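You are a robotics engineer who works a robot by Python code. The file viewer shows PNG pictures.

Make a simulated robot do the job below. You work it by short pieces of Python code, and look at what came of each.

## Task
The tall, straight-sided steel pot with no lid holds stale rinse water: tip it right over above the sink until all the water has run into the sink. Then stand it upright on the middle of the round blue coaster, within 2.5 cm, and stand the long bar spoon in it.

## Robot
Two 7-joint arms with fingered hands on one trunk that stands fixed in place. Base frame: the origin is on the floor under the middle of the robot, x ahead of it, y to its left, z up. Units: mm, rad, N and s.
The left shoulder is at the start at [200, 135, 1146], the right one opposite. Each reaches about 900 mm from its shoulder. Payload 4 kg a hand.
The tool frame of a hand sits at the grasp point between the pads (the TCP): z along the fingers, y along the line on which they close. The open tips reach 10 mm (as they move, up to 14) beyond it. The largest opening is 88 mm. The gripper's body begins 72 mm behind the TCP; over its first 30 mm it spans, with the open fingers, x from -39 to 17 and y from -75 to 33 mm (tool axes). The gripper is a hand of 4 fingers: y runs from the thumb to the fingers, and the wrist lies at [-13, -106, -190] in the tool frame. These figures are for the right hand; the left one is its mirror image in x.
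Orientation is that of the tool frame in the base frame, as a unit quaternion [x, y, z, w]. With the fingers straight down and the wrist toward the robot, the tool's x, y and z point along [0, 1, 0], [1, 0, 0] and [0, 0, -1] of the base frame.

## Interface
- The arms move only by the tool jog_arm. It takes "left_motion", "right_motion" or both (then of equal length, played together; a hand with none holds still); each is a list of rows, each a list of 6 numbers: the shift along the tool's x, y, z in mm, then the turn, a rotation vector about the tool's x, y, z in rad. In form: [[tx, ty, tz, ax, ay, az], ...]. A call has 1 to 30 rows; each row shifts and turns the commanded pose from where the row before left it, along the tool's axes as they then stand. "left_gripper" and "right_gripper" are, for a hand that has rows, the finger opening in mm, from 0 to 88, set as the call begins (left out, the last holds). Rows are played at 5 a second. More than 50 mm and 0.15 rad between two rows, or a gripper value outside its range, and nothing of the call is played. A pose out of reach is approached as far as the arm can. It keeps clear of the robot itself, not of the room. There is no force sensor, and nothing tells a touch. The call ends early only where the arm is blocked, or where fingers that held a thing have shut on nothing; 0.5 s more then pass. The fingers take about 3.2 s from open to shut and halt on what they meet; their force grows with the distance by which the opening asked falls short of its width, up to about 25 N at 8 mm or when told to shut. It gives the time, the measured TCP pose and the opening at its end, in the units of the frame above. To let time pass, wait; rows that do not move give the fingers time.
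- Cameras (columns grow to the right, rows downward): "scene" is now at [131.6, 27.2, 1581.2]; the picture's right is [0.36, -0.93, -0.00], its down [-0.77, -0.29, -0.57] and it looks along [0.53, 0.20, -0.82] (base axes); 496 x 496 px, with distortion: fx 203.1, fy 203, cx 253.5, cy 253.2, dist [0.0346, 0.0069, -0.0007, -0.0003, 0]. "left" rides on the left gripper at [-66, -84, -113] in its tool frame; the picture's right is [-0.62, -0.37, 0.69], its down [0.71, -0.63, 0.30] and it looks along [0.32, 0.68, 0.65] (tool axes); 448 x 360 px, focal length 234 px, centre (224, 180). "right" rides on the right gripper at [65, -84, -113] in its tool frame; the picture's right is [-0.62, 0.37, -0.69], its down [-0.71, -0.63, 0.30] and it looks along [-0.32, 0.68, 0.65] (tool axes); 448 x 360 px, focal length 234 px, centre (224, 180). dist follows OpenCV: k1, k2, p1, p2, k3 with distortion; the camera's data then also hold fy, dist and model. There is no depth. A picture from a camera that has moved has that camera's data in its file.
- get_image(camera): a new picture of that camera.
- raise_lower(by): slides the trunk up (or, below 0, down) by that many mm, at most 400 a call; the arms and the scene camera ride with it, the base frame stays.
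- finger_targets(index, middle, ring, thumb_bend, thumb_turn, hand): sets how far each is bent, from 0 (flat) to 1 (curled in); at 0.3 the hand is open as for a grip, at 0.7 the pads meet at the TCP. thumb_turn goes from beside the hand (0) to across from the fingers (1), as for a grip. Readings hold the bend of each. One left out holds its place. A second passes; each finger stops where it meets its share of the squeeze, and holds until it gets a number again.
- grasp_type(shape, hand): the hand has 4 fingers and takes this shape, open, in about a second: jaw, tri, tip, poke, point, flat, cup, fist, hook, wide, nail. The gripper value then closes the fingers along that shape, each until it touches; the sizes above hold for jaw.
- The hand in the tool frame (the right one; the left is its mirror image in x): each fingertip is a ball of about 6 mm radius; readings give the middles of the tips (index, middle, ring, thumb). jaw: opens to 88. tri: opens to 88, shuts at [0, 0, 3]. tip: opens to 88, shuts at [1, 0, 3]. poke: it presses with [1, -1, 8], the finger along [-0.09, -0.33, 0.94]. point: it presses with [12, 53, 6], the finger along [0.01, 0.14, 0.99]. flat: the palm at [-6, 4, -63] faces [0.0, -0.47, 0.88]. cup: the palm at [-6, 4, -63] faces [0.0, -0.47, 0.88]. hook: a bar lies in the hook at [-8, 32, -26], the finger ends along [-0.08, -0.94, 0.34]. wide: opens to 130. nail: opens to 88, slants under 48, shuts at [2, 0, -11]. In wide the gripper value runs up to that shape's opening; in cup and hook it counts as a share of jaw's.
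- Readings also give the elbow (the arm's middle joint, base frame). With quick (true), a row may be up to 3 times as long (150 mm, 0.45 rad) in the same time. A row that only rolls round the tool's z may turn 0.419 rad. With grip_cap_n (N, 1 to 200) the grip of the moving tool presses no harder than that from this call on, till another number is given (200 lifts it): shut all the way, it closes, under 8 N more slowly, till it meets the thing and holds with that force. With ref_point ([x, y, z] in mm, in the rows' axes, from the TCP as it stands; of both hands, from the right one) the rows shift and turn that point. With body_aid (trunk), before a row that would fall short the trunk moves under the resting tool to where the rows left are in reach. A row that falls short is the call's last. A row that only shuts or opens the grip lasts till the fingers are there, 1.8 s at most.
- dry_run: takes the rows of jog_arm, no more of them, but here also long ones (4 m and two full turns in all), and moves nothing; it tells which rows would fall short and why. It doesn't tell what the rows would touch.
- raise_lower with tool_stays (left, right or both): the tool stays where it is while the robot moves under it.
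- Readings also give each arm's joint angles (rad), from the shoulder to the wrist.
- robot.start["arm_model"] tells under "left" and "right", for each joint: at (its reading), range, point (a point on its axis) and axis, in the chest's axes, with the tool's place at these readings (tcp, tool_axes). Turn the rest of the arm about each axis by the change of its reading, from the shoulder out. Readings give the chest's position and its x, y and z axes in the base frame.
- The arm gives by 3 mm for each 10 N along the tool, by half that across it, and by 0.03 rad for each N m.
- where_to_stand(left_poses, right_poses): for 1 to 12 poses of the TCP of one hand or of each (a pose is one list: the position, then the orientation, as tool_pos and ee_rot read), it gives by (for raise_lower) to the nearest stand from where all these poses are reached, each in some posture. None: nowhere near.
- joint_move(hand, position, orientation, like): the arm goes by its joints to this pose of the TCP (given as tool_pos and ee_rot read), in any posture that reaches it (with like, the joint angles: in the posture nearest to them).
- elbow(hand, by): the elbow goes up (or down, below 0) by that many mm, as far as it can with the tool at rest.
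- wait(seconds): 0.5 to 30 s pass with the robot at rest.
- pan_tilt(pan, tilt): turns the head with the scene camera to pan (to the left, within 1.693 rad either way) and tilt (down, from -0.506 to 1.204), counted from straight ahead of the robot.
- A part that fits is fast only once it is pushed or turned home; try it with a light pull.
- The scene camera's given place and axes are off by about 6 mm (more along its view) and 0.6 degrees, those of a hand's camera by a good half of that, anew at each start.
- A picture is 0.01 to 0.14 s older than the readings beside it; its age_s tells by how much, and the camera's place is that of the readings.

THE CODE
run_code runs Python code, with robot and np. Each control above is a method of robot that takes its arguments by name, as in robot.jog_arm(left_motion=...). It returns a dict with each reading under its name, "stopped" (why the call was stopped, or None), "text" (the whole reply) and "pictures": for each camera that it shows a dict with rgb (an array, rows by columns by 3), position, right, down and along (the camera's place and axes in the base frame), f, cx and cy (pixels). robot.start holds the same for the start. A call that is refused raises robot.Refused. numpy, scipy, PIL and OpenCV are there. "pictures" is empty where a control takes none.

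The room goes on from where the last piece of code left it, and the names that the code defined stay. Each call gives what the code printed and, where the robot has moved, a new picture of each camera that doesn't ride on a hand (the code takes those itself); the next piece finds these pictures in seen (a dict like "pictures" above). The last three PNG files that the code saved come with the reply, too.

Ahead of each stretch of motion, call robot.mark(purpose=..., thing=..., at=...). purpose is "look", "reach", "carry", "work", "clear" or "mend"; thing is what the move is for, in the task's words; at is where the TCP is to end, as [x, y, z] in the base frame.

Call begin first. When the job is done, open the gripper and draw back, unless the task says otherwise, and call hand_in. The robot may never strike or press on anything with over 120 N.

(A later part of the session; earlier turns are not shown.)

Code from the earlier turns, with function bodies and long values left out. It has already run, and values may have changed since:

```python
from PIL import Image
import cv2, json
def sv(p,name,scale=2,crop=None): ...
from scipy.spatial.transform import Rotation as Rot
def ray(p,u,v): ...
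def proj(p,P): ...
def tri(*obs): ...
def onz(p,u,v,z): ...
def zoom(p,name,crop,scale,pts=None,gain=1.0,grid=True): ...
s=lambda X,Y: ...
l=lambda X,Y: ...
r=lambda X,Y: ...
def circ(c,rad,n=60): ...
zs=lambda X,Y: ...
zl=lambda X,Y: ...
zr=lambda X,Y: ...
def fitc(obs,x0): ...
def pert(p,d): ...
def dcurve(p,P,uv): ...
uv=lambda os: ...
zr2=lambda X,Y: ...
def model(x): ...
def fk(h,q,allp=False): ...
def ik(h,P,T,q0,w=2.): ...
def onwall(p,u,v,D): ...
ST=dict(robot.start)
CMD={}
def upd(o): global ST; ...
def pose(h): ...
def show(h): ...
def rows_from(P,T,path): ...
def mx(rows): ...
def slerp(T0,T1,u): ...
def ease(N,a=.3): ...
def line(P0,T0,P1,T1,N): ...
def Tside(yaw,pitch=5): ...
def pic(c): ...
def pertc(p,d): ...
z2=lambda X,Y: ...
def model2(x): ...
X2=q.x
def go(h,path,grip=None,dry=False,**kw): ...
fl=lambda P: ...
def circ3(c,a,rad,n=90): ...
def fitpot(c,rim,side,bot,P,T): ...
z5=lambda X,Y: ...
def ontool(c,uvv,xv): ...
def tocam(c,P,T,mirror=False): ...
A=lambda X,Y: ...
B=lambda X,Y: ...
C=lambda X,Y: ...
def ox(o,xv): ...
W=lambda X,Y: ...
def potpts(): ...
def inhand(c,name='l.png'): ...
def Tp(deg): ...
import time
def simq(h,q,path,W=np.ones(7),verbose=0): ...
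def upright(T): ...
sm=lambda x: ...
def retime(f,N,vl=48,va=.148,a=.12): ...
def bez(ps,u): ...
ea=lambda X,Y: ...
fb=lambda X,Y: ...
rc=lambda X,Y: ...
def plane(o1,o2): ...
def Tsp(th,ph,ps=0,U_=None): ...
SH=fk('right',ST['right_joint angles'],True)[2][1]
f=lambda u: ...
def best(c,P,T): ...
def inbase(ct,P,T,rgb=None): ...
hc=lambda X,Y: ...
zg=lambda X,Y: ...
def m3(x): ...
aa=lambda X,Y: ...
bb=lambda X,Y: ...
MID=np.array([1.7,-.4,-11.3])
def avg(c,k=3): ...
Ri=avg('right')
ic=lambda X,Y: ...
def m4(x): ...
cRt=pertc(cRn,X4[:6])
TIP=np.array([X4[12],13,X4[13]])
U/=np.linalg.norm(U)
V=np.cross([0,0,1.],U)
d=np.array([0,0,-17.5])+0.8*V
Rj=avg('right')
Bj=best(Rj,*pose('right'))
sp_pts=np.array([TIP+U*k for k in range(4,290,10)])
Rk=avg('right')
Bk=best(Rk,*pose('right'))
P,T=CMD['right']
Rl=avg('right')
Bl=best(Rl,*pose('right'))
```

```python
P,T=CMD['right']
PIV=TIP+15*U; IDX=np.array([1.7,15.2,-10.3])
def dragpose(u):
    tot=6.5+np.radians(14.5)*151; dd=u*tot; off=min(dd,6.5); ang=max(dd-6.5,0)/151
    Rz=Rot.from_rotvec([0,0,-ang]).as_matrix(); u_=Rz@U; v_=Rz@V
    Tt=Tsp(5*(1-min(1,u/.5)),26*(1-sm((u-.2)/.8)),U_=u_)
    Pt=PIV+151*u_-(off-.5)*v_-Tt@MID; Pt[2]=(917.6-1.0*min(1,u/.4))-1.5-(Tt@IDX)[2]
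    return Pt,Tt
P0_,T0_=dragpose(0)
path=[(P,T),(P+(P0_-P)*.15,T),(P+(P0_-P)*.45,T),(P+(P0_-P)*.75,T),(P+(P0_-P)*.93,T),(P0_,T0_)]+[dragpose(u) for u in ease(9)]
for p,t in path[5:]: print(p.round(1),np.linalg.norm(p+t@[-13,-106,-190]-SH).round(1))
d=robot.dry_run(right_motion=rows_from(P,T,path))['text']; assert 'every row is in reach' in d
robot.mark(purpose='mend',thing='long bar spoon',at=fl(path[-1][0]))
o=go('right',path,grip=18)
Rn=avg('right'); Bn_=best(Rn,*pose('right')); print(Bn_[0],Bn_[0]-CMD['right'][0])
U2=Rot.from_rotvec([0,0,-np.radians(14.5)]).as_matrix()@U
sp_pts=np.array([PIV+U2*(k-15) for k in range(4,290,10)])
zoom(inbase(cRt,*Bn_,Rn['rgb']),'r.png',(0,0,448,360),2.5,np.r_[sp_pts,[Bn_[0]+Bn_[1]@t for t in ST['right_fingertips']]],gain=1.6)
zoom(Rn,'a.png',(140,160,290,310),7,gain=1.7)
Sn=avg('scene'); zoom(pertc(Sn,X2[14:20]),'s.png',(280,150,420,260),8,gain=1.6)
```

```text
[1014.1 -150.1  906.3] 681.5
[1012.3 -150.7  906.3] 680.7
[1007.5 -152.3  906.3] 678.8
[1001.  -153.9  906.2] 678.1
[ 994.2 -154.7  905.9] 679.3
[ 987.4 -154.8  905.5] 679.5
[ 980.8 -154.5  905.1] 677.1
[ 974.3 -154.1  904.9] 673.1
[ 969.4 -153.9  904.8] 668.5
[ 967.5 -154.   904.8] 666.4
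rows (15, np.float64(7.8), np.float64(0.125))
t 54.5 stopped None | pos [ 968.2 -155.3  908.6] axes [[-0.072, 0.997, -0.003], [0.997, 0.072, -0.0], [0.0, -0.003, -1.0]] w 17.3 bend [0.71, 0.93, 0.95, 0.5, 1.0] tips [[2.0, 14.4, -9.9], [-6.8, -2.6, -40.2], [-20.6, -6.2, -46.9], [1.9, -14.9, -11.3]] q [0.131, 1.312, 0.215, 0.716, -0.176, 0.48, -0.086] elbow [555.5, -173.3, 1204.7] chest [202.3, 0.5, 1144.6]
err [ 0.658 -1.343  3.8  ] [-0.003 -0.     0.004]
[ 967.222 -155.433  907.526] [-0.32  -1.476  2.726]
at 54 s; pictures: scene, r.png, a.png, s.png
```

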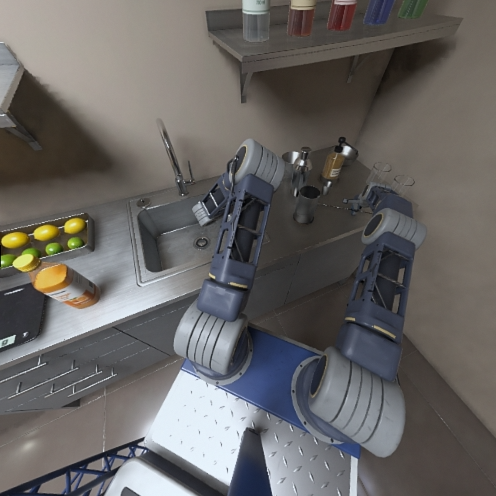

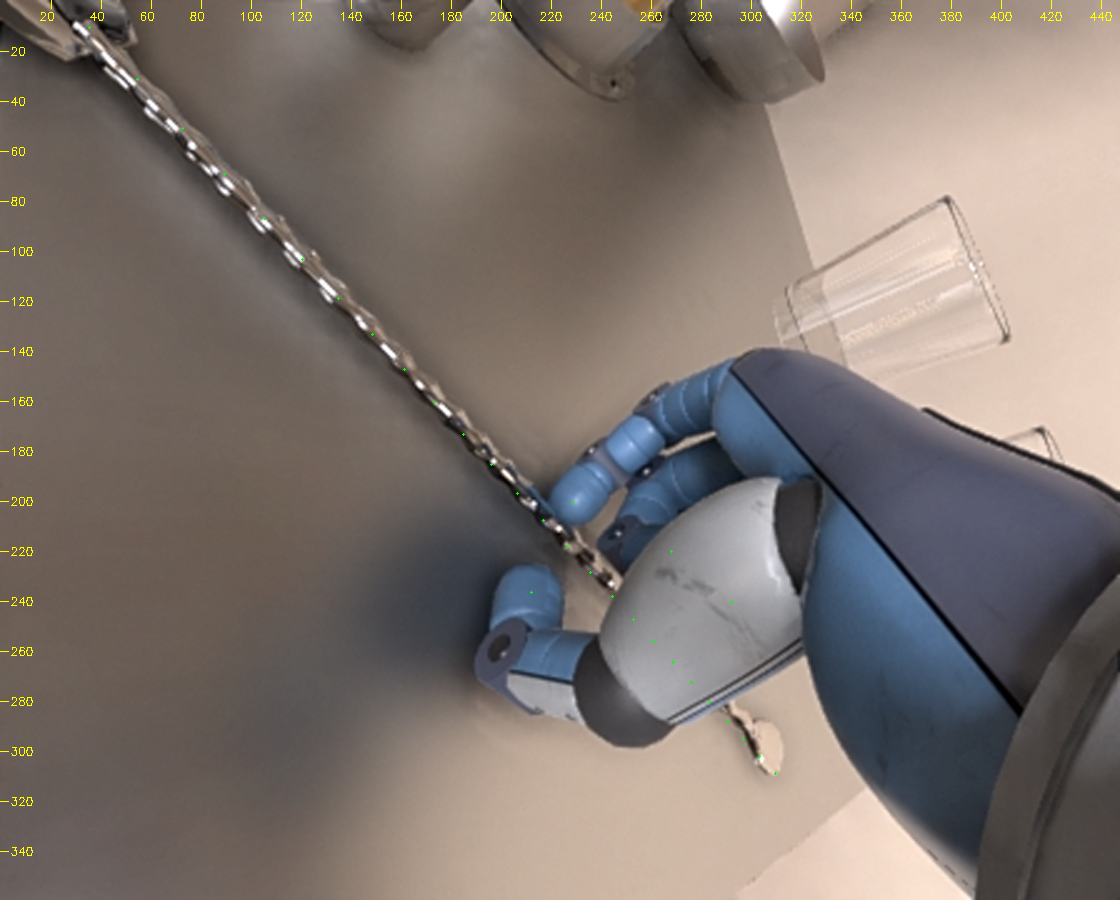

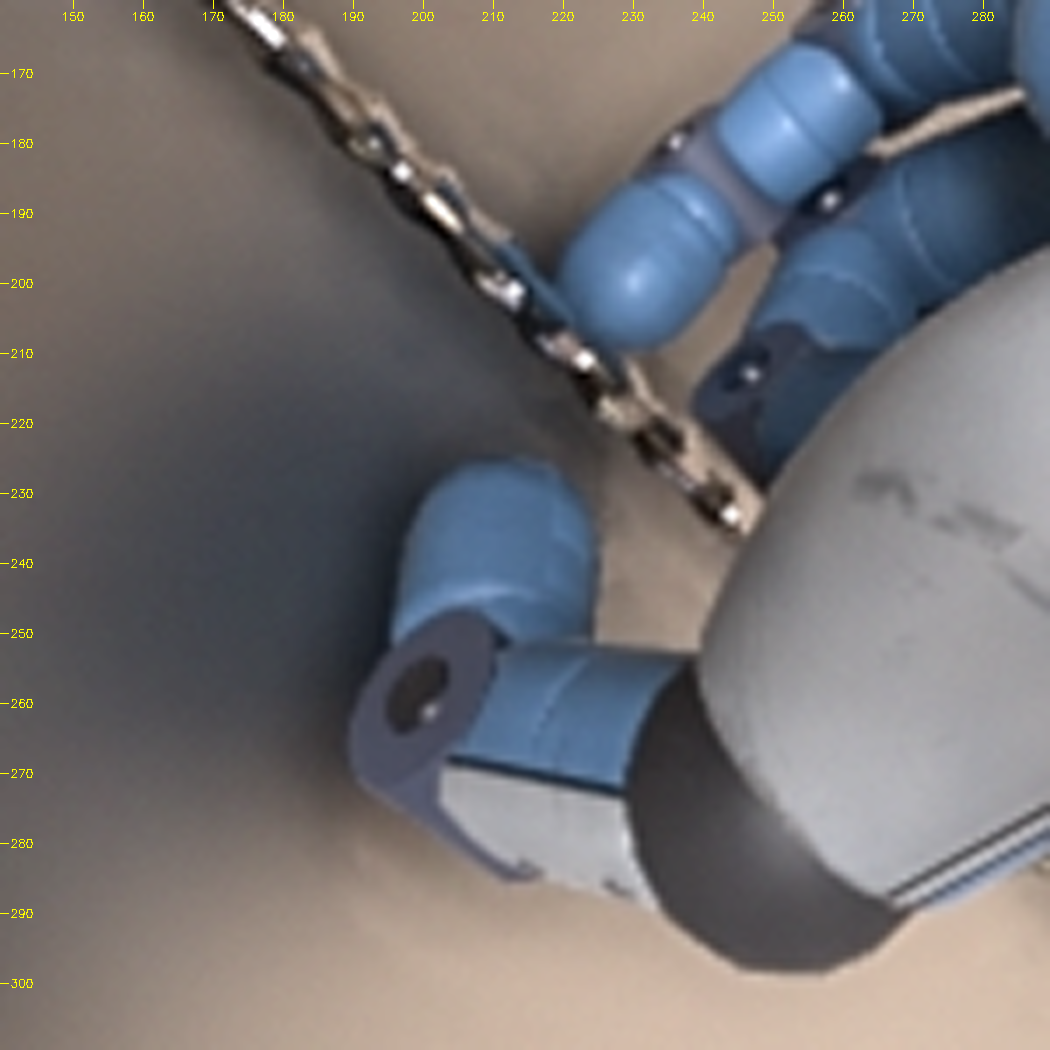

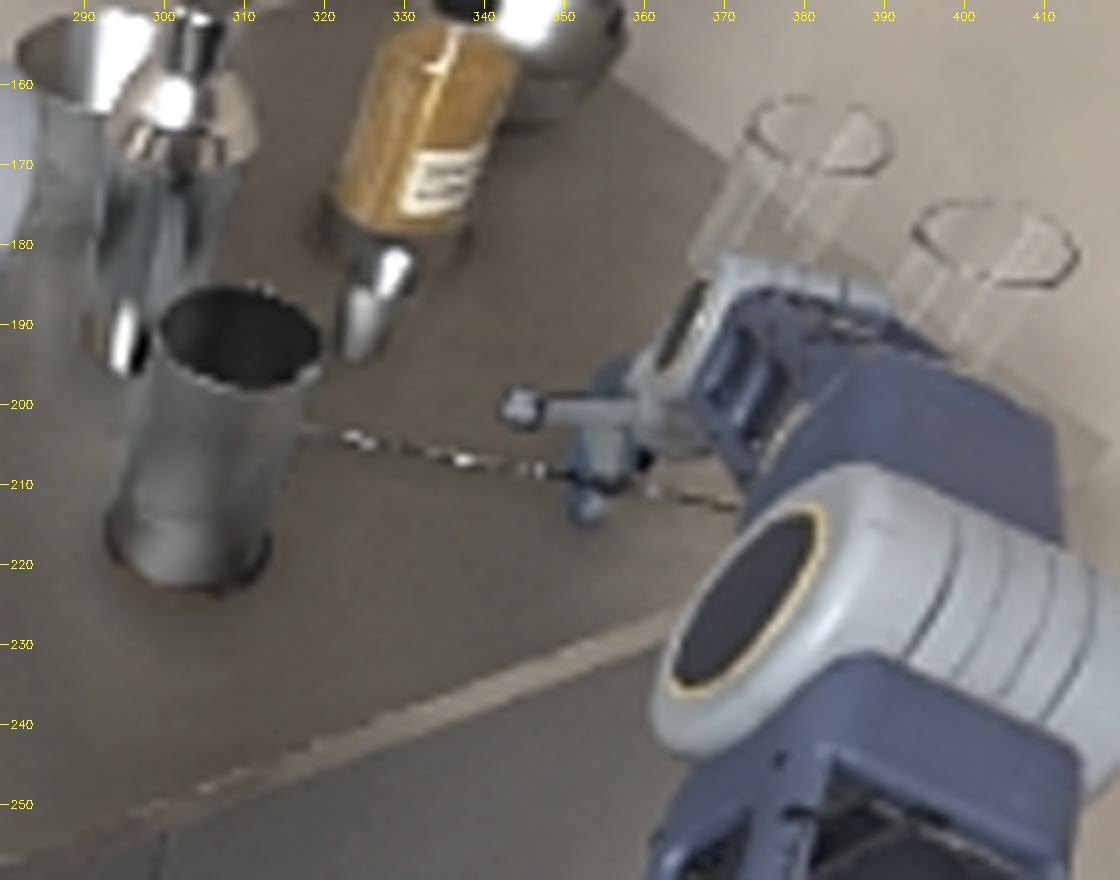

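```python
cn=inbase(cRt,*Bn_); Pm,Tm=Bn_
for q_ in [(100,45),(330,287),(515,487),(600,577),(735,716),(775,772)]:
    print(Tm.T@(onz(cn,q_[0]/2.5-.5,q_[1]/2.5-.5,913.5)-Pm))
P,T=CMD['right']; d=T@np.array([14,7.,0])
path=[(P+.15*d+[0,0,2.5],T),(P+.65*d+[0,0,3],T),(P+d+[0,0,1.5],T),(P+d+[0,0,-1.5],T)]
robot.mark(purpose='reach',thing='long bar spoon',at=fl(path[-1][0]))
o=go('right',path)
Ro=avg('right'); Bo=best(Ro,*pose('right')); print(Bo[0],Bo[0]-CMD['right'][0])
zoom(inbase(cRt,*Bo,Ro['rgb']),'r.png',(0,0,448,360),2.5,np.r_[sp_pts,[Bo[0]+Bo[1]@t for t in ST['right_fingertips']]],gain=1.6)
zoom(Ro,'a.png',(140,160,290,310),7,gain=1.7)
```

```text
[132.815   6.486  -6.344]
[77.902  7.271 -6.188]
[16.586  6.956 -6.015]
[-18.49    7.224  -5.916]
[-87.342   8.836  -5.721]
[-112.939    5.186   -5.651]
rows (4, np.float64(7.8), np.float64(0.0))
t 55.6 stopped None | pos [ 974.6 -140.8  905.5] axes [[-0.069, 0.998, -0.004], [0.998, 0.069, -0.002], [-0.001, -0.004, -1.0]] w 17.3 bend [0.71, 0.93, 0.95, 0.5, 1.0] tips [[2.0, 14.4, -9.9], [-6.8, -2.6, -40.2], [-20.6, -6.2, -46.9], [1.9, -14.9, -11.3]] q [0.098, 1.349, 0.202, 0.635, -0.176, 0.52, -0.065] elbow [557.0, -163.3, 1191.5] chest [202.3, 0.5, 1144.6]
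err [ 1.022 -1.285  2.2  ] [-0.004  0.001  0.002]
[ 973.801 -140.556  905.359] [ 0.223 -1.041  2.059]
at 56 s; pictures: scene, r.png, a.png
```

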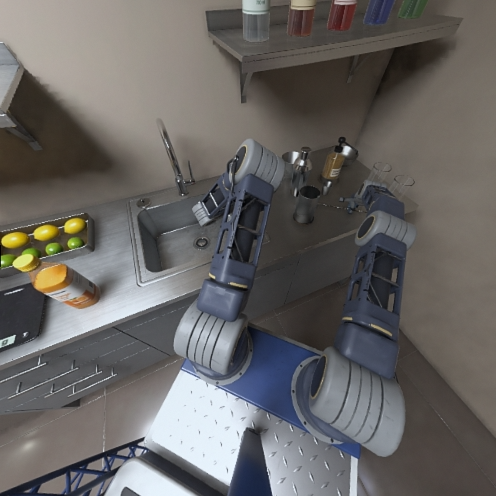

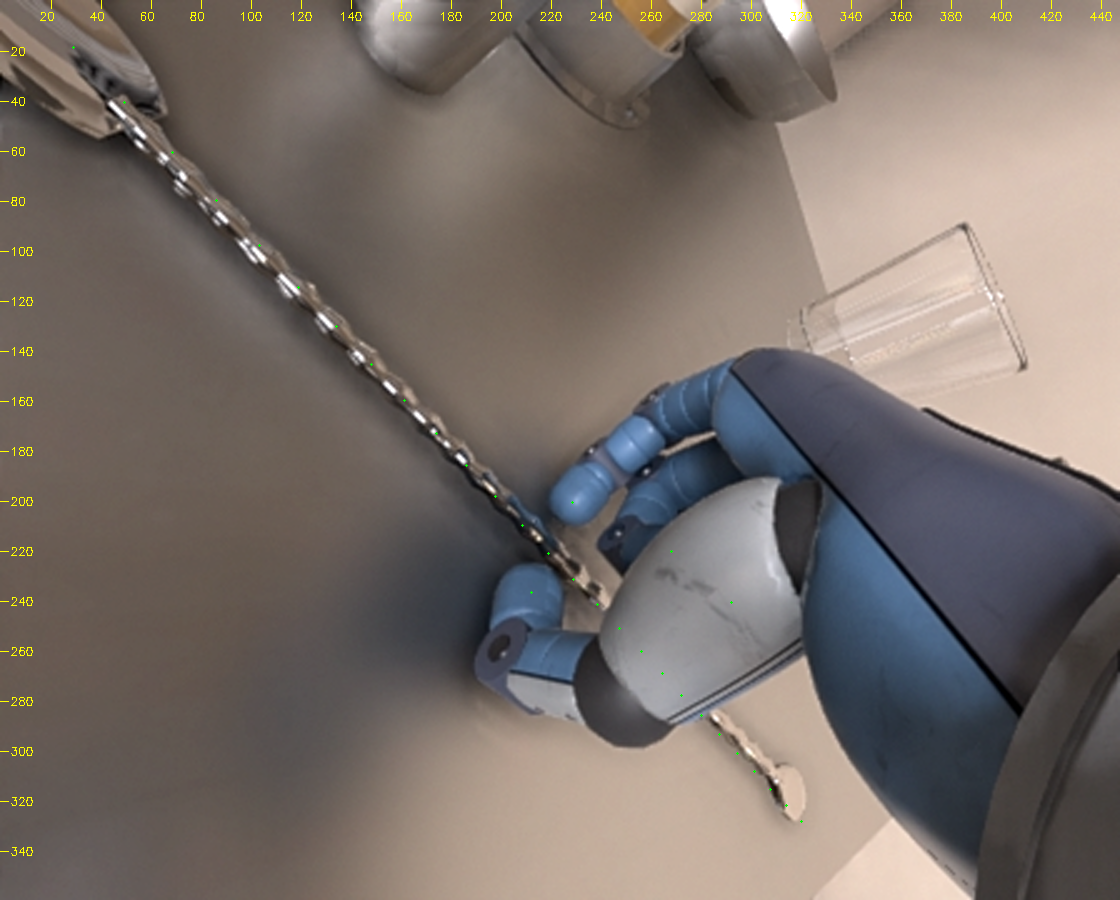

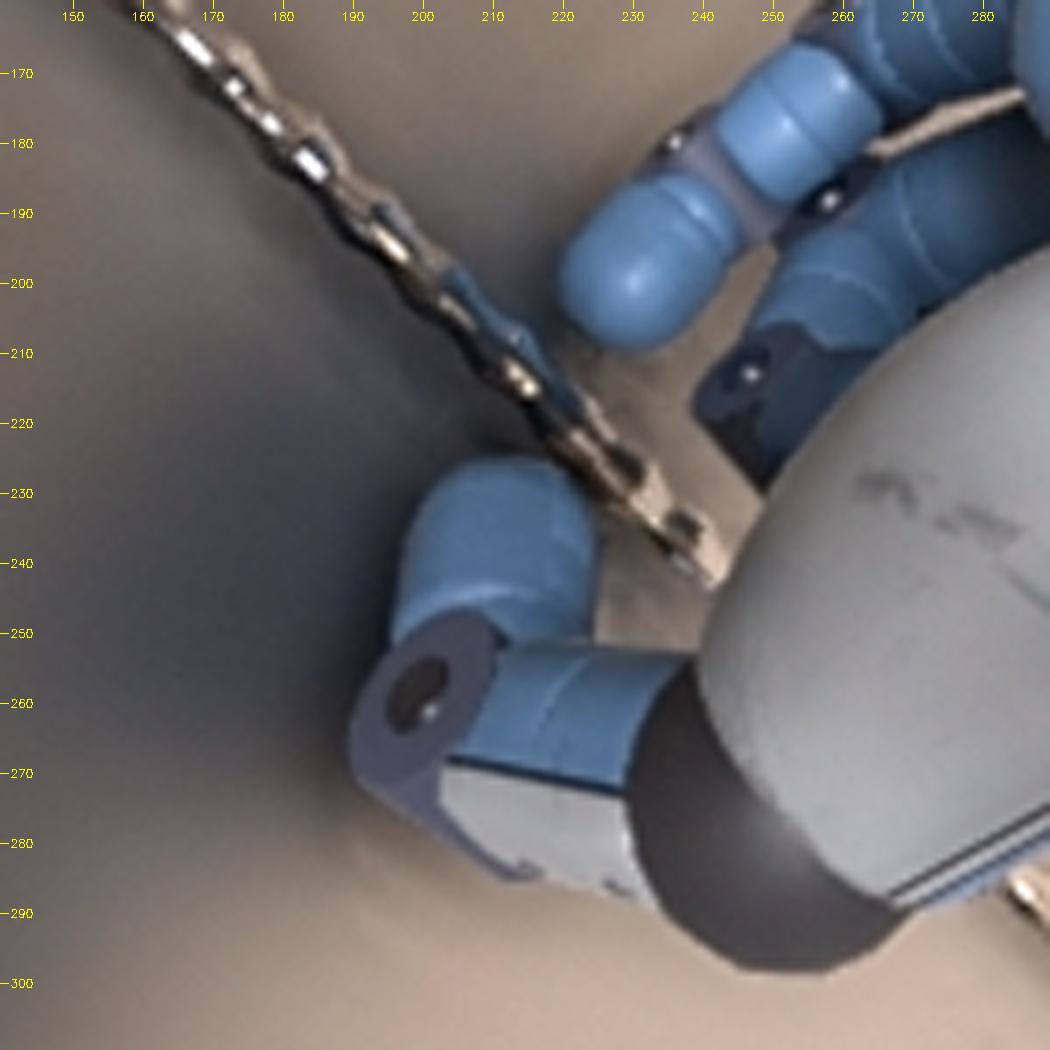

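```python
def shift(a,b,box):
    x0,y0,x1,y1=box
    def g(p):
        im=p['rgb'][y0:y1,x0:x1].astype(np.float32); return (im[...,2]-im[...,0])/(im.sum(2)+1)
    W=np.eye(2,3,dtype=np.float32)
    try: cc,W=cv2.findTransformECC(g(a),g(b),W,cv2.MOTION_TRANSLATION,(3,100,1e-5),None,3)
    except Exception as e: return None
    return W[:,2].round(2)
def defl(a,b): print('index',shift(a,b,(222,180,248,208)),'thumb',shift(a,b,(186,232,232,290)))
defl(Rn,Ro); defl(Ri,Rj)
P,T=CMD['right']
o=go('right',[(P+[0,0,-2],T)])
Rp=avg('right'); Bp=best(Rp,*pose('right')); print(Bp[0],Bp[0]-CMD['right'][0]); defl(Ro,Rp)
zoom(Rp,'a.png',(140,160,290,310),7,gain=1.7)
```

```text
index [ 0.09 -0.01] thumb [0.08 0.03]
index [-0.12 -0.01] thumb [0.39 0.61]
rows (1, np.float64(2.0), np.float64(0.0))
t 56.1 stopped None | pos [ 974.2 -141.1  905.2] axes [[-0.072, 0.997, -0.003], [0.997, 0.072, -0.0], [0.0, -0.003, -1.0]] w 17.4 bend [0.72, 0.93, 0.95, 0.5, 1.0] tips [[2.0, 15.1, -11.0], [-6.8, -2.6, -40.2], [-20.6, -6.2, -46.9], [1.9, -14.9, -11.3]] q [0.099, 1.347, 0.202, 0.644, -0.176, 0.515, -0.066] elbow [557.1, -162.6, 1191.2] chest [202.3, 0.5, 1144.6]
err [ 0.622 -1.585  3.9  ] [-0.003 -0.     0.004]
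[ 973.449 -140.886  904.435] [-0.13  -1.371  3.135]
index [-0.01  0.  ] thumb [0.   0.02]
at 56 s; pictures: scene, a.png
```

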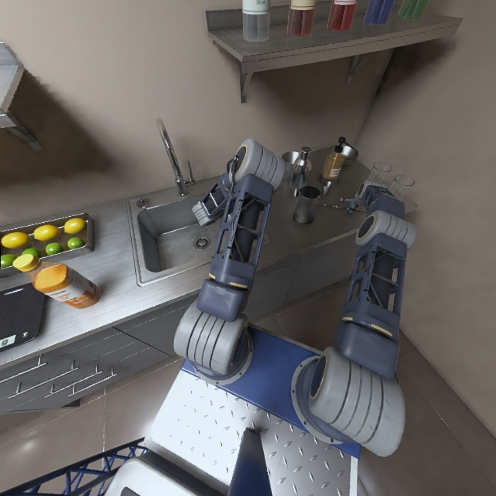

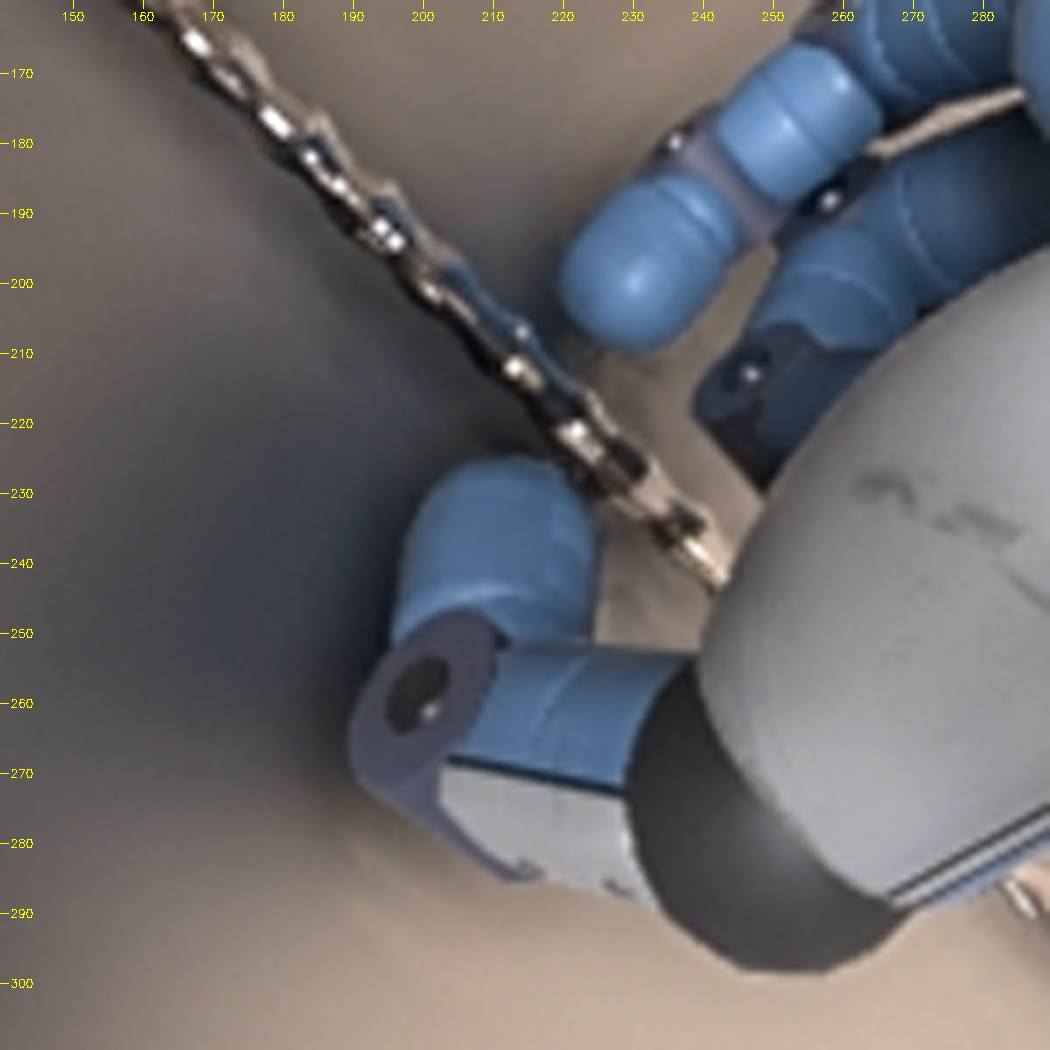

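```python
def shaftoff(p):
    # signed position of the scene against the hand, from the jigger and bottle foot
    return p['rgb'][0:120,0:140].astype(np.float32).mean(2)
def sceneshift(a,b):
    W=np.eye(2,3,dtype=np.float32); cc,W=cv2.findTransformECC(shaftoff(a),shaftoff(b),W,cv2.MOTION_TRANSLATION,(3,200,1e-6),None,5); return W[:,2].round(2)
print(sceneshift(Ro,Rp),'px per mm down',proj(cRt,[105,0,-9])-proj(cRt,[105,0,-8]))
P,T=CMD['right']
o=go('right',[(P+[0,0,-2],T)])
Rq=avg('right'); Bq=best(Rq,*pose('right')); print(Bq[0],Bq[0]-CMD['right'][0]); defl(Rp,Rq); print(sceneshift(Rp,Rq))
zoom(Rq,'a.png',(140,160,290,310),7,gain=1.7)
```

```text
[ 0.47 -1.27] px per mm down [[ 0.625 -1.293]]
rows (1, np.float64(2.0), np.float64(0.0))
t 56.7 stopped None | pos [ 974.4 -141.4  903.4] axes [[-0.072, 0.997, -0.003], [0.997, 0.072, 0.003], [0.003, -0.003, -1.0]] w 17.4 bend [0.72, 0.93, 0.95, 0.5, 1.0] tips [[1.6, 14.3, -11.5], [-6.8, -2.6, -40.2], [-20.6, -6.2, -46.9], [2.0, -13.8, -12.0]] q [0.099, 1.351, 0.204, 0.637, -0.176, 0.517, -0.068] elbow [560.2, -163.1, 1188.0] chest [202.2, 0.6, 1144.7]
err [ 0.822 -1.885  4.1  ] [-0.003 -0.003  0.004]
[ 974.354 -141.038  903.797] [ 0.776 -1.523  4.497]
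index [-0.06  0.25] thumb [-0.06  0.17]
[-1.3  -0.92]
at 57 s; pictures: scene, a.png
```

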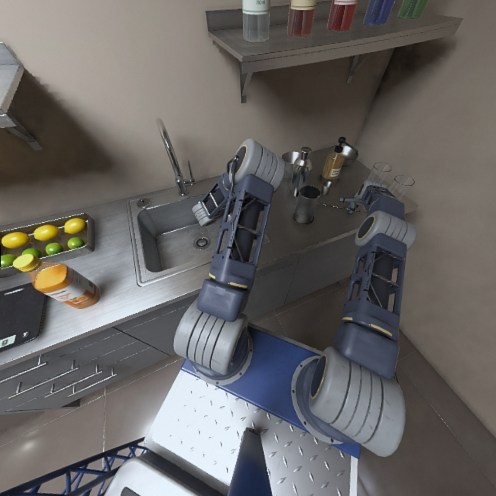

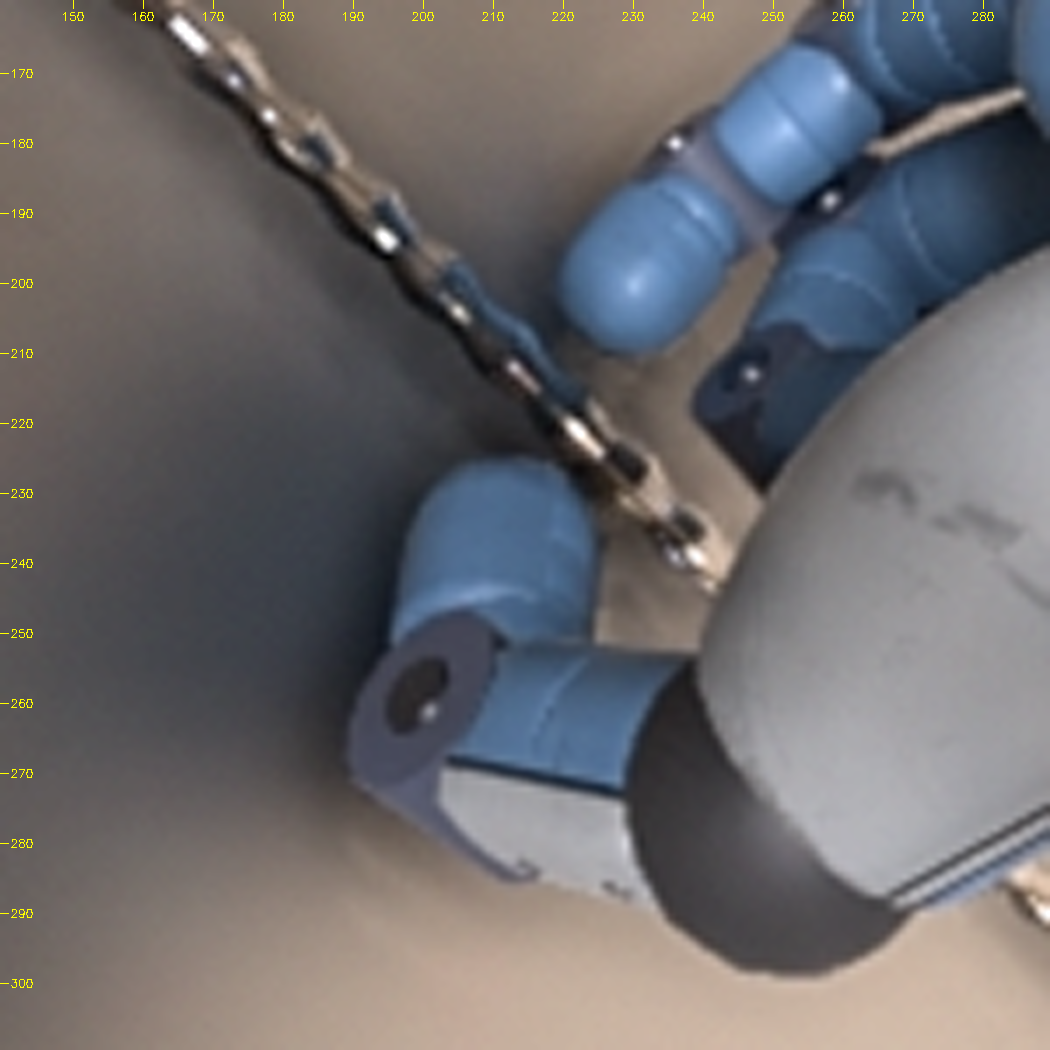

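```python
o=go('right',[CMD['right']],grip=0,grip_cap_n=5)
Rr=avg('right'); Br=best(Rr,*pose('right')); print(Br[0],Br[0]-CMD['right'][0])
zoom(inbase(cRt,*Br,Rr['rgb']),'r.png',(0,0,448,360),2.5,np.r_[sp_pts,[Br[0]+Br[1]@t for t in ST['right_fingertips']]],gain=1.6)
zoom(Rr,'a.png',(140,160,290,310),7,gain=1.7)
```

```text
rows (1, np.float64(0.0), np.float64(0.0))
t 58.4 stopped None | pos [ 974.4 -141.7  903.1] axes [[-0.069, 0.998, -0.003], [0.998, 0.069, 0.003], [0.003, -0.003, -1.0]] w 1.0 bend [0.76, 0.97, 0.98, 0.51, 1.0] tips [[4.3, 3.8, -10.7], [-7.1, -2.6, -44.3], [-21.0, -5.6, -50.8], [1.6, -8.1, -11.8]] q [0.099, 1.351, 0.204, 0.637, -0.176, 0.515, -0.068] elbow [560.2, -163.1, 1188.0] chest [202.2, 0.5, 1144.6]
err [ 0.822 -2.185  3.8  ] [-0.003 -0.003  0.002]
[ 974.306 -141.364  903.499] [ 0.728 -1.849  4.199]
at 58 s; pictures: scene, r.png, a.png
```

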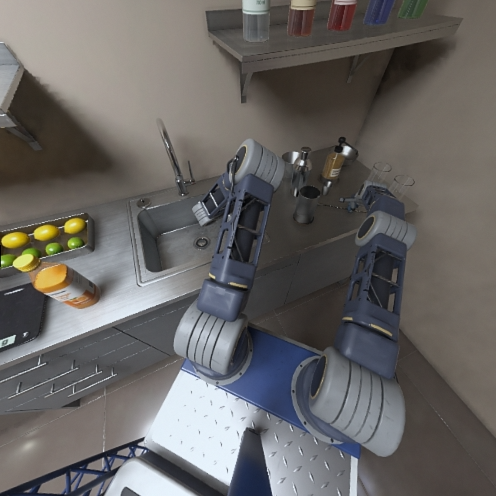

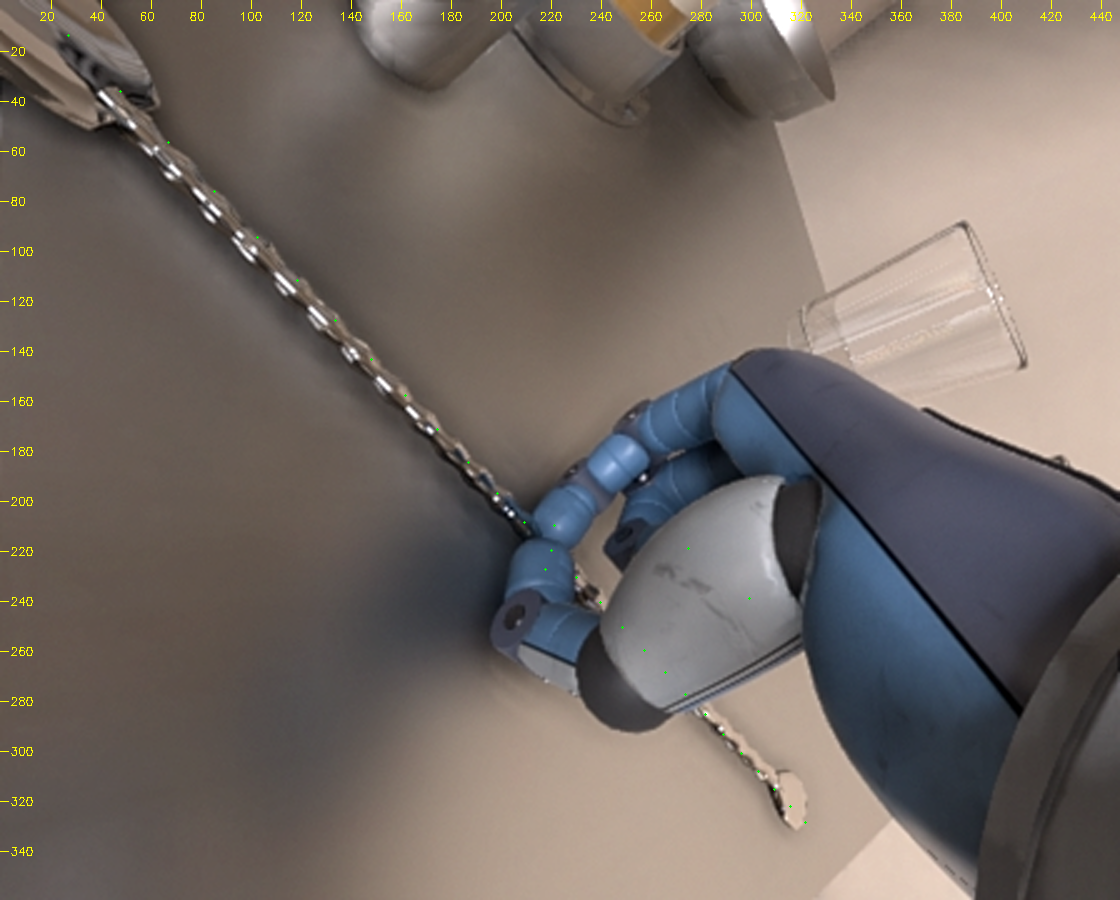

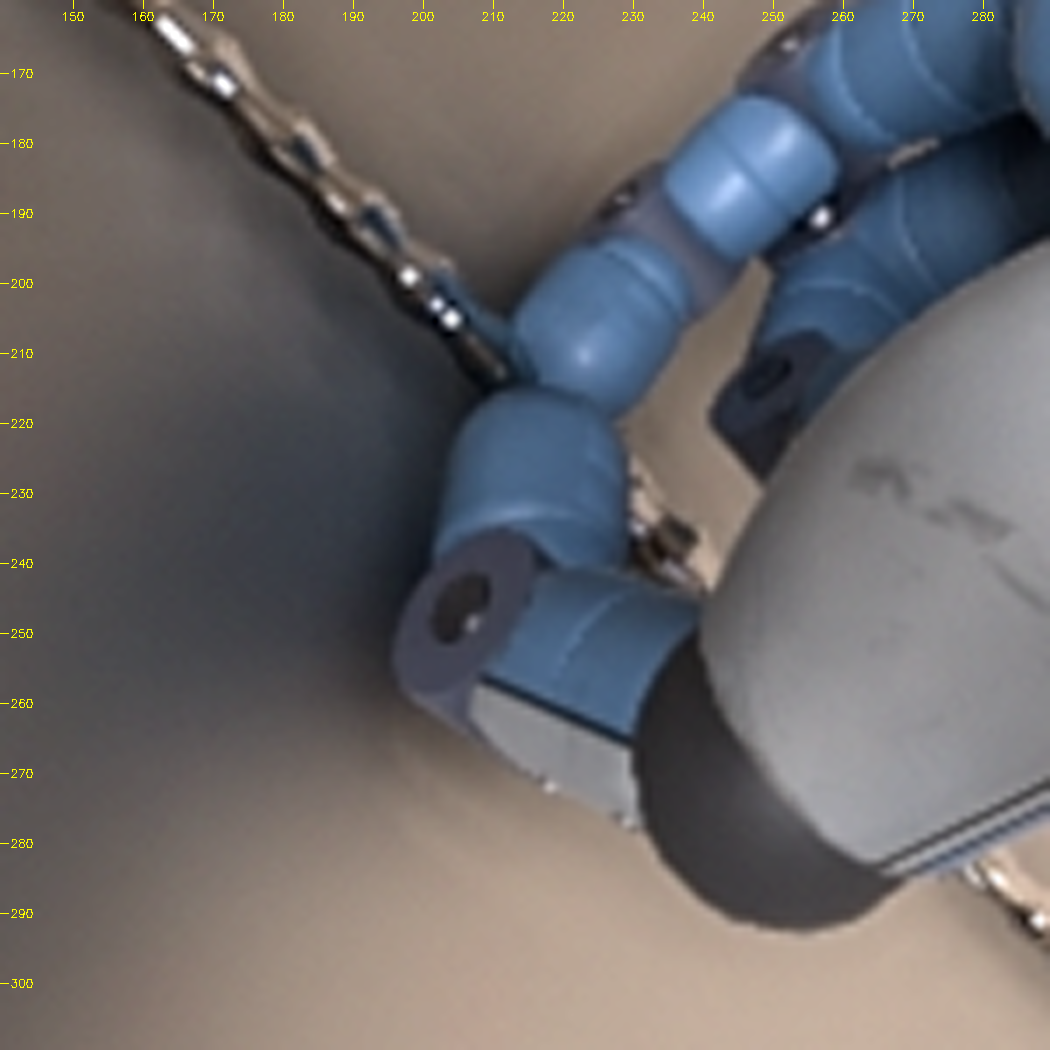

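```python
P,T=CMD['right']
robot.mark(purpose='carry',thing='long bar spoon',at=[840,50,1080])
o=go('right',[(P+[0,0,z],T) for z in (7,15,23)])
Rs=avg('right'); Bs=best(Rs,*pose('right')); print(Bs[0],Bs[0]-CMD['right'][0])
zoom(inbase(cRt,*Bs,Rs['rgb']),'r.png',(0,0,448,360),2.5,np.r_[sp_pts,[Bs[0]+Bs[1]@t for t in ST['right_fingertips']]],gain=1.6)
zoom(Rs,'a.png',(140,160,290,310),7,gain=1.7)
```

```text
rows (3, np.float64(8.0), np.float64(0.0))
t 59.5 stopped None | pos [ 974.6 -141.2  924.7] axes [[-0.069, 0.998, -0.004], [0.998, 0.069, -0.002], [-0.001, -0.004, -1.0]] w 0.4 bend [0.76, 0.99, 1.0, 0.51, 1.0] tips [[3.2, 3.7, -10.6], [-7.2, -1.6, -48.2], [-20.6, -4.9, -52.7], [1.6, -8.1, -11.8]] q [0.099, 1.314, 0.202, 0.654, -0.175, 0.539, -0.065] elbow [556.5, -162.3, 1203.6] chest [202.3, 0.5, 1144.6]
err [ 1.022 -1.685  2.4  ] [-0.004  0.001  0.002]
[ 974.037 -141.65   923.582] [ 0.459 -2.135  1.282]
at 59 s; pictures: scene, r.png, a.png
```

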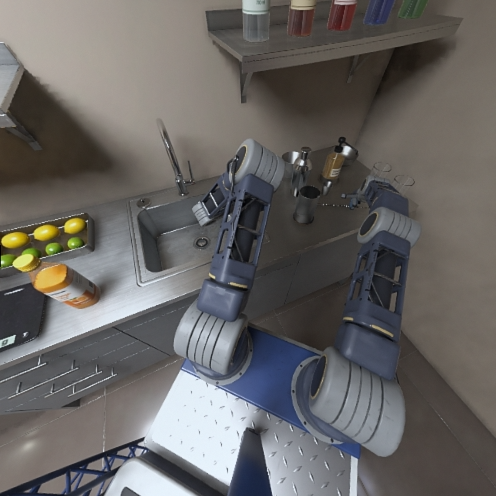

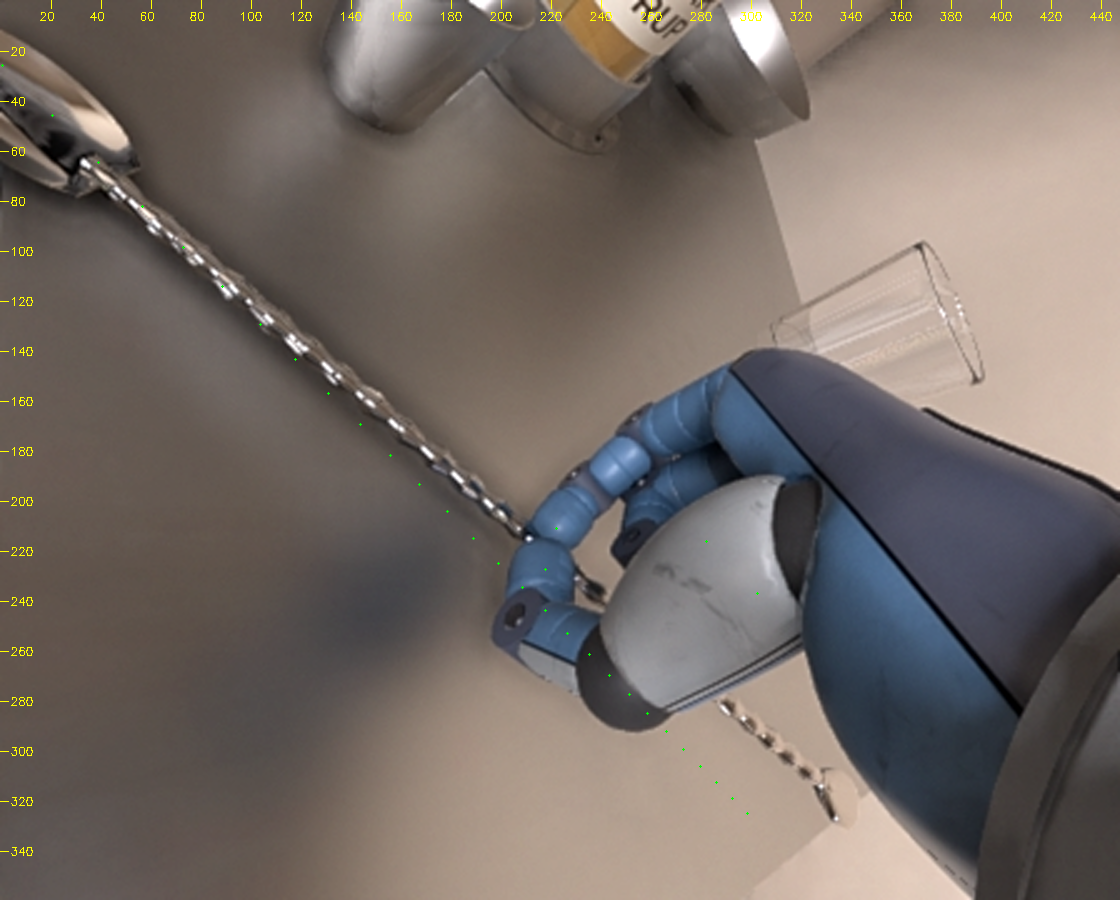

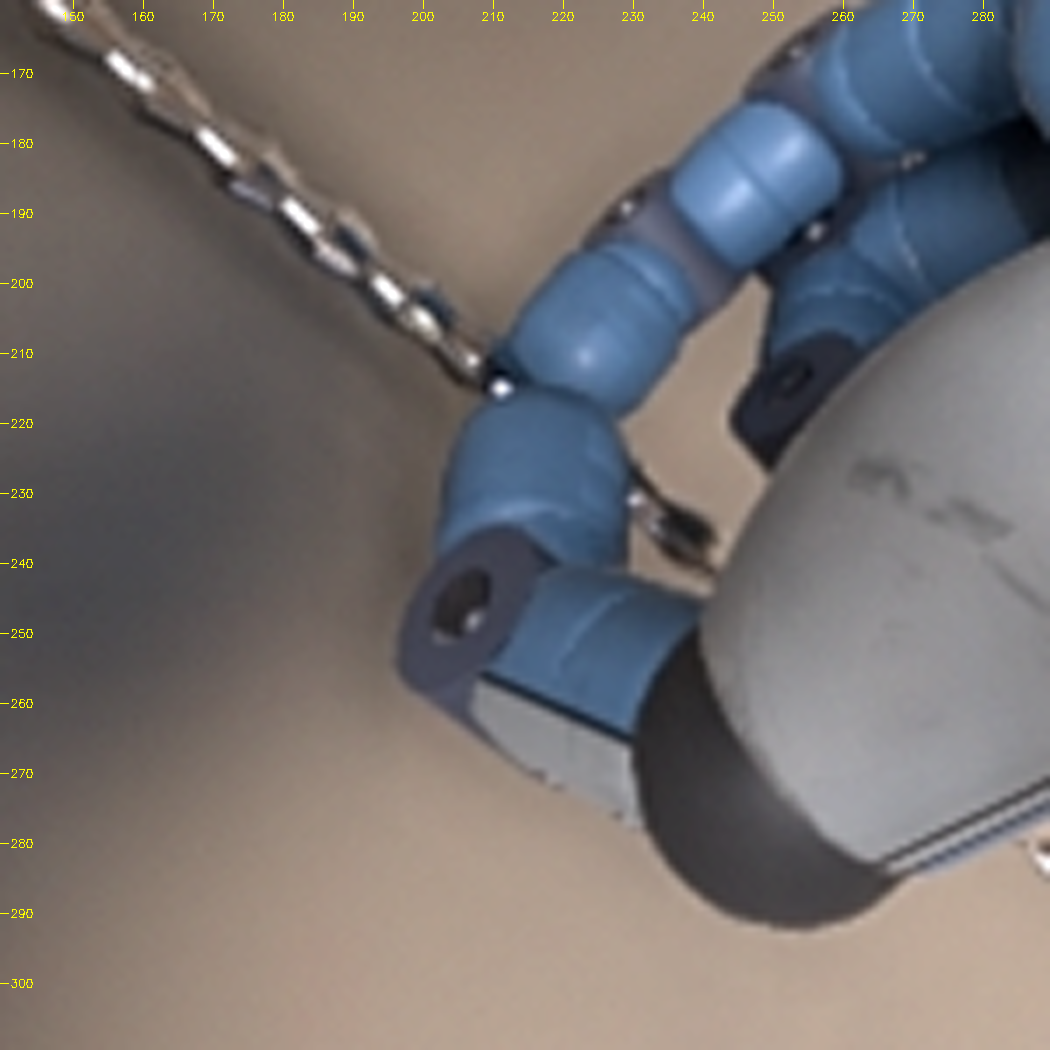

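```python
Rt=avg('right'); time.sleep(1.0); Ru=avg('right')
Image.fromarray(cv2.resize(np.clip(1.6*np.vstack([np.hstack([x['rgb'][185:255,180:250] for x in (Rr,Rs)]),np.hstack([x['rgb'][185:255,180:250] for x in (Rt,Ru)])]).astype(float),0,255).astype(np.uint8),None,fx=8,fy=8,interpolation=cv2.INTER_CUBIC)).save('a.png')
def oy(c,u,v,yv):
    p,d=ray(c,u,v); return p+d*(yv-p[1])/d[1]
for nm,qs_ in (('closed',[(108,98),(322,320),(495,495),(588,595),(770,780)]),('lifted',[(90,165),(335,372),(497,510),(590,590),(820,785)])):
    print(nm,[oy(cRt,a/2.5-.5,b/2.5-.5,-2.2).round(1) for a,b in qs_])
zoom(Ru,'r.png',(0,0,448,360),2.5,gain=1.6)
Lu=avg('left'); zoom(Lu,'l.png',(260,160,448,300),6,gain=1.3)
```

```text
closed [array([122.8,  -2.2,  -8.5]), array([73.4, -2.2, -8.5]), array([21.5, -2.2, -9.8]), array([-14.8,  -2.2,  -8.9]), array([-102.9,   -2.2,  -10.4])]
lifted [array([122.8,  -2.2,  10.3]), array([64.4, -2.2,  0.8]), array([17.6, -2.2, -6.4]), array([-13.3,  -2.2, -10.9]), array([-103.7,   -2.2,  -25.1])]
at 59 s; pictures: a.png, r.png, l.png
```

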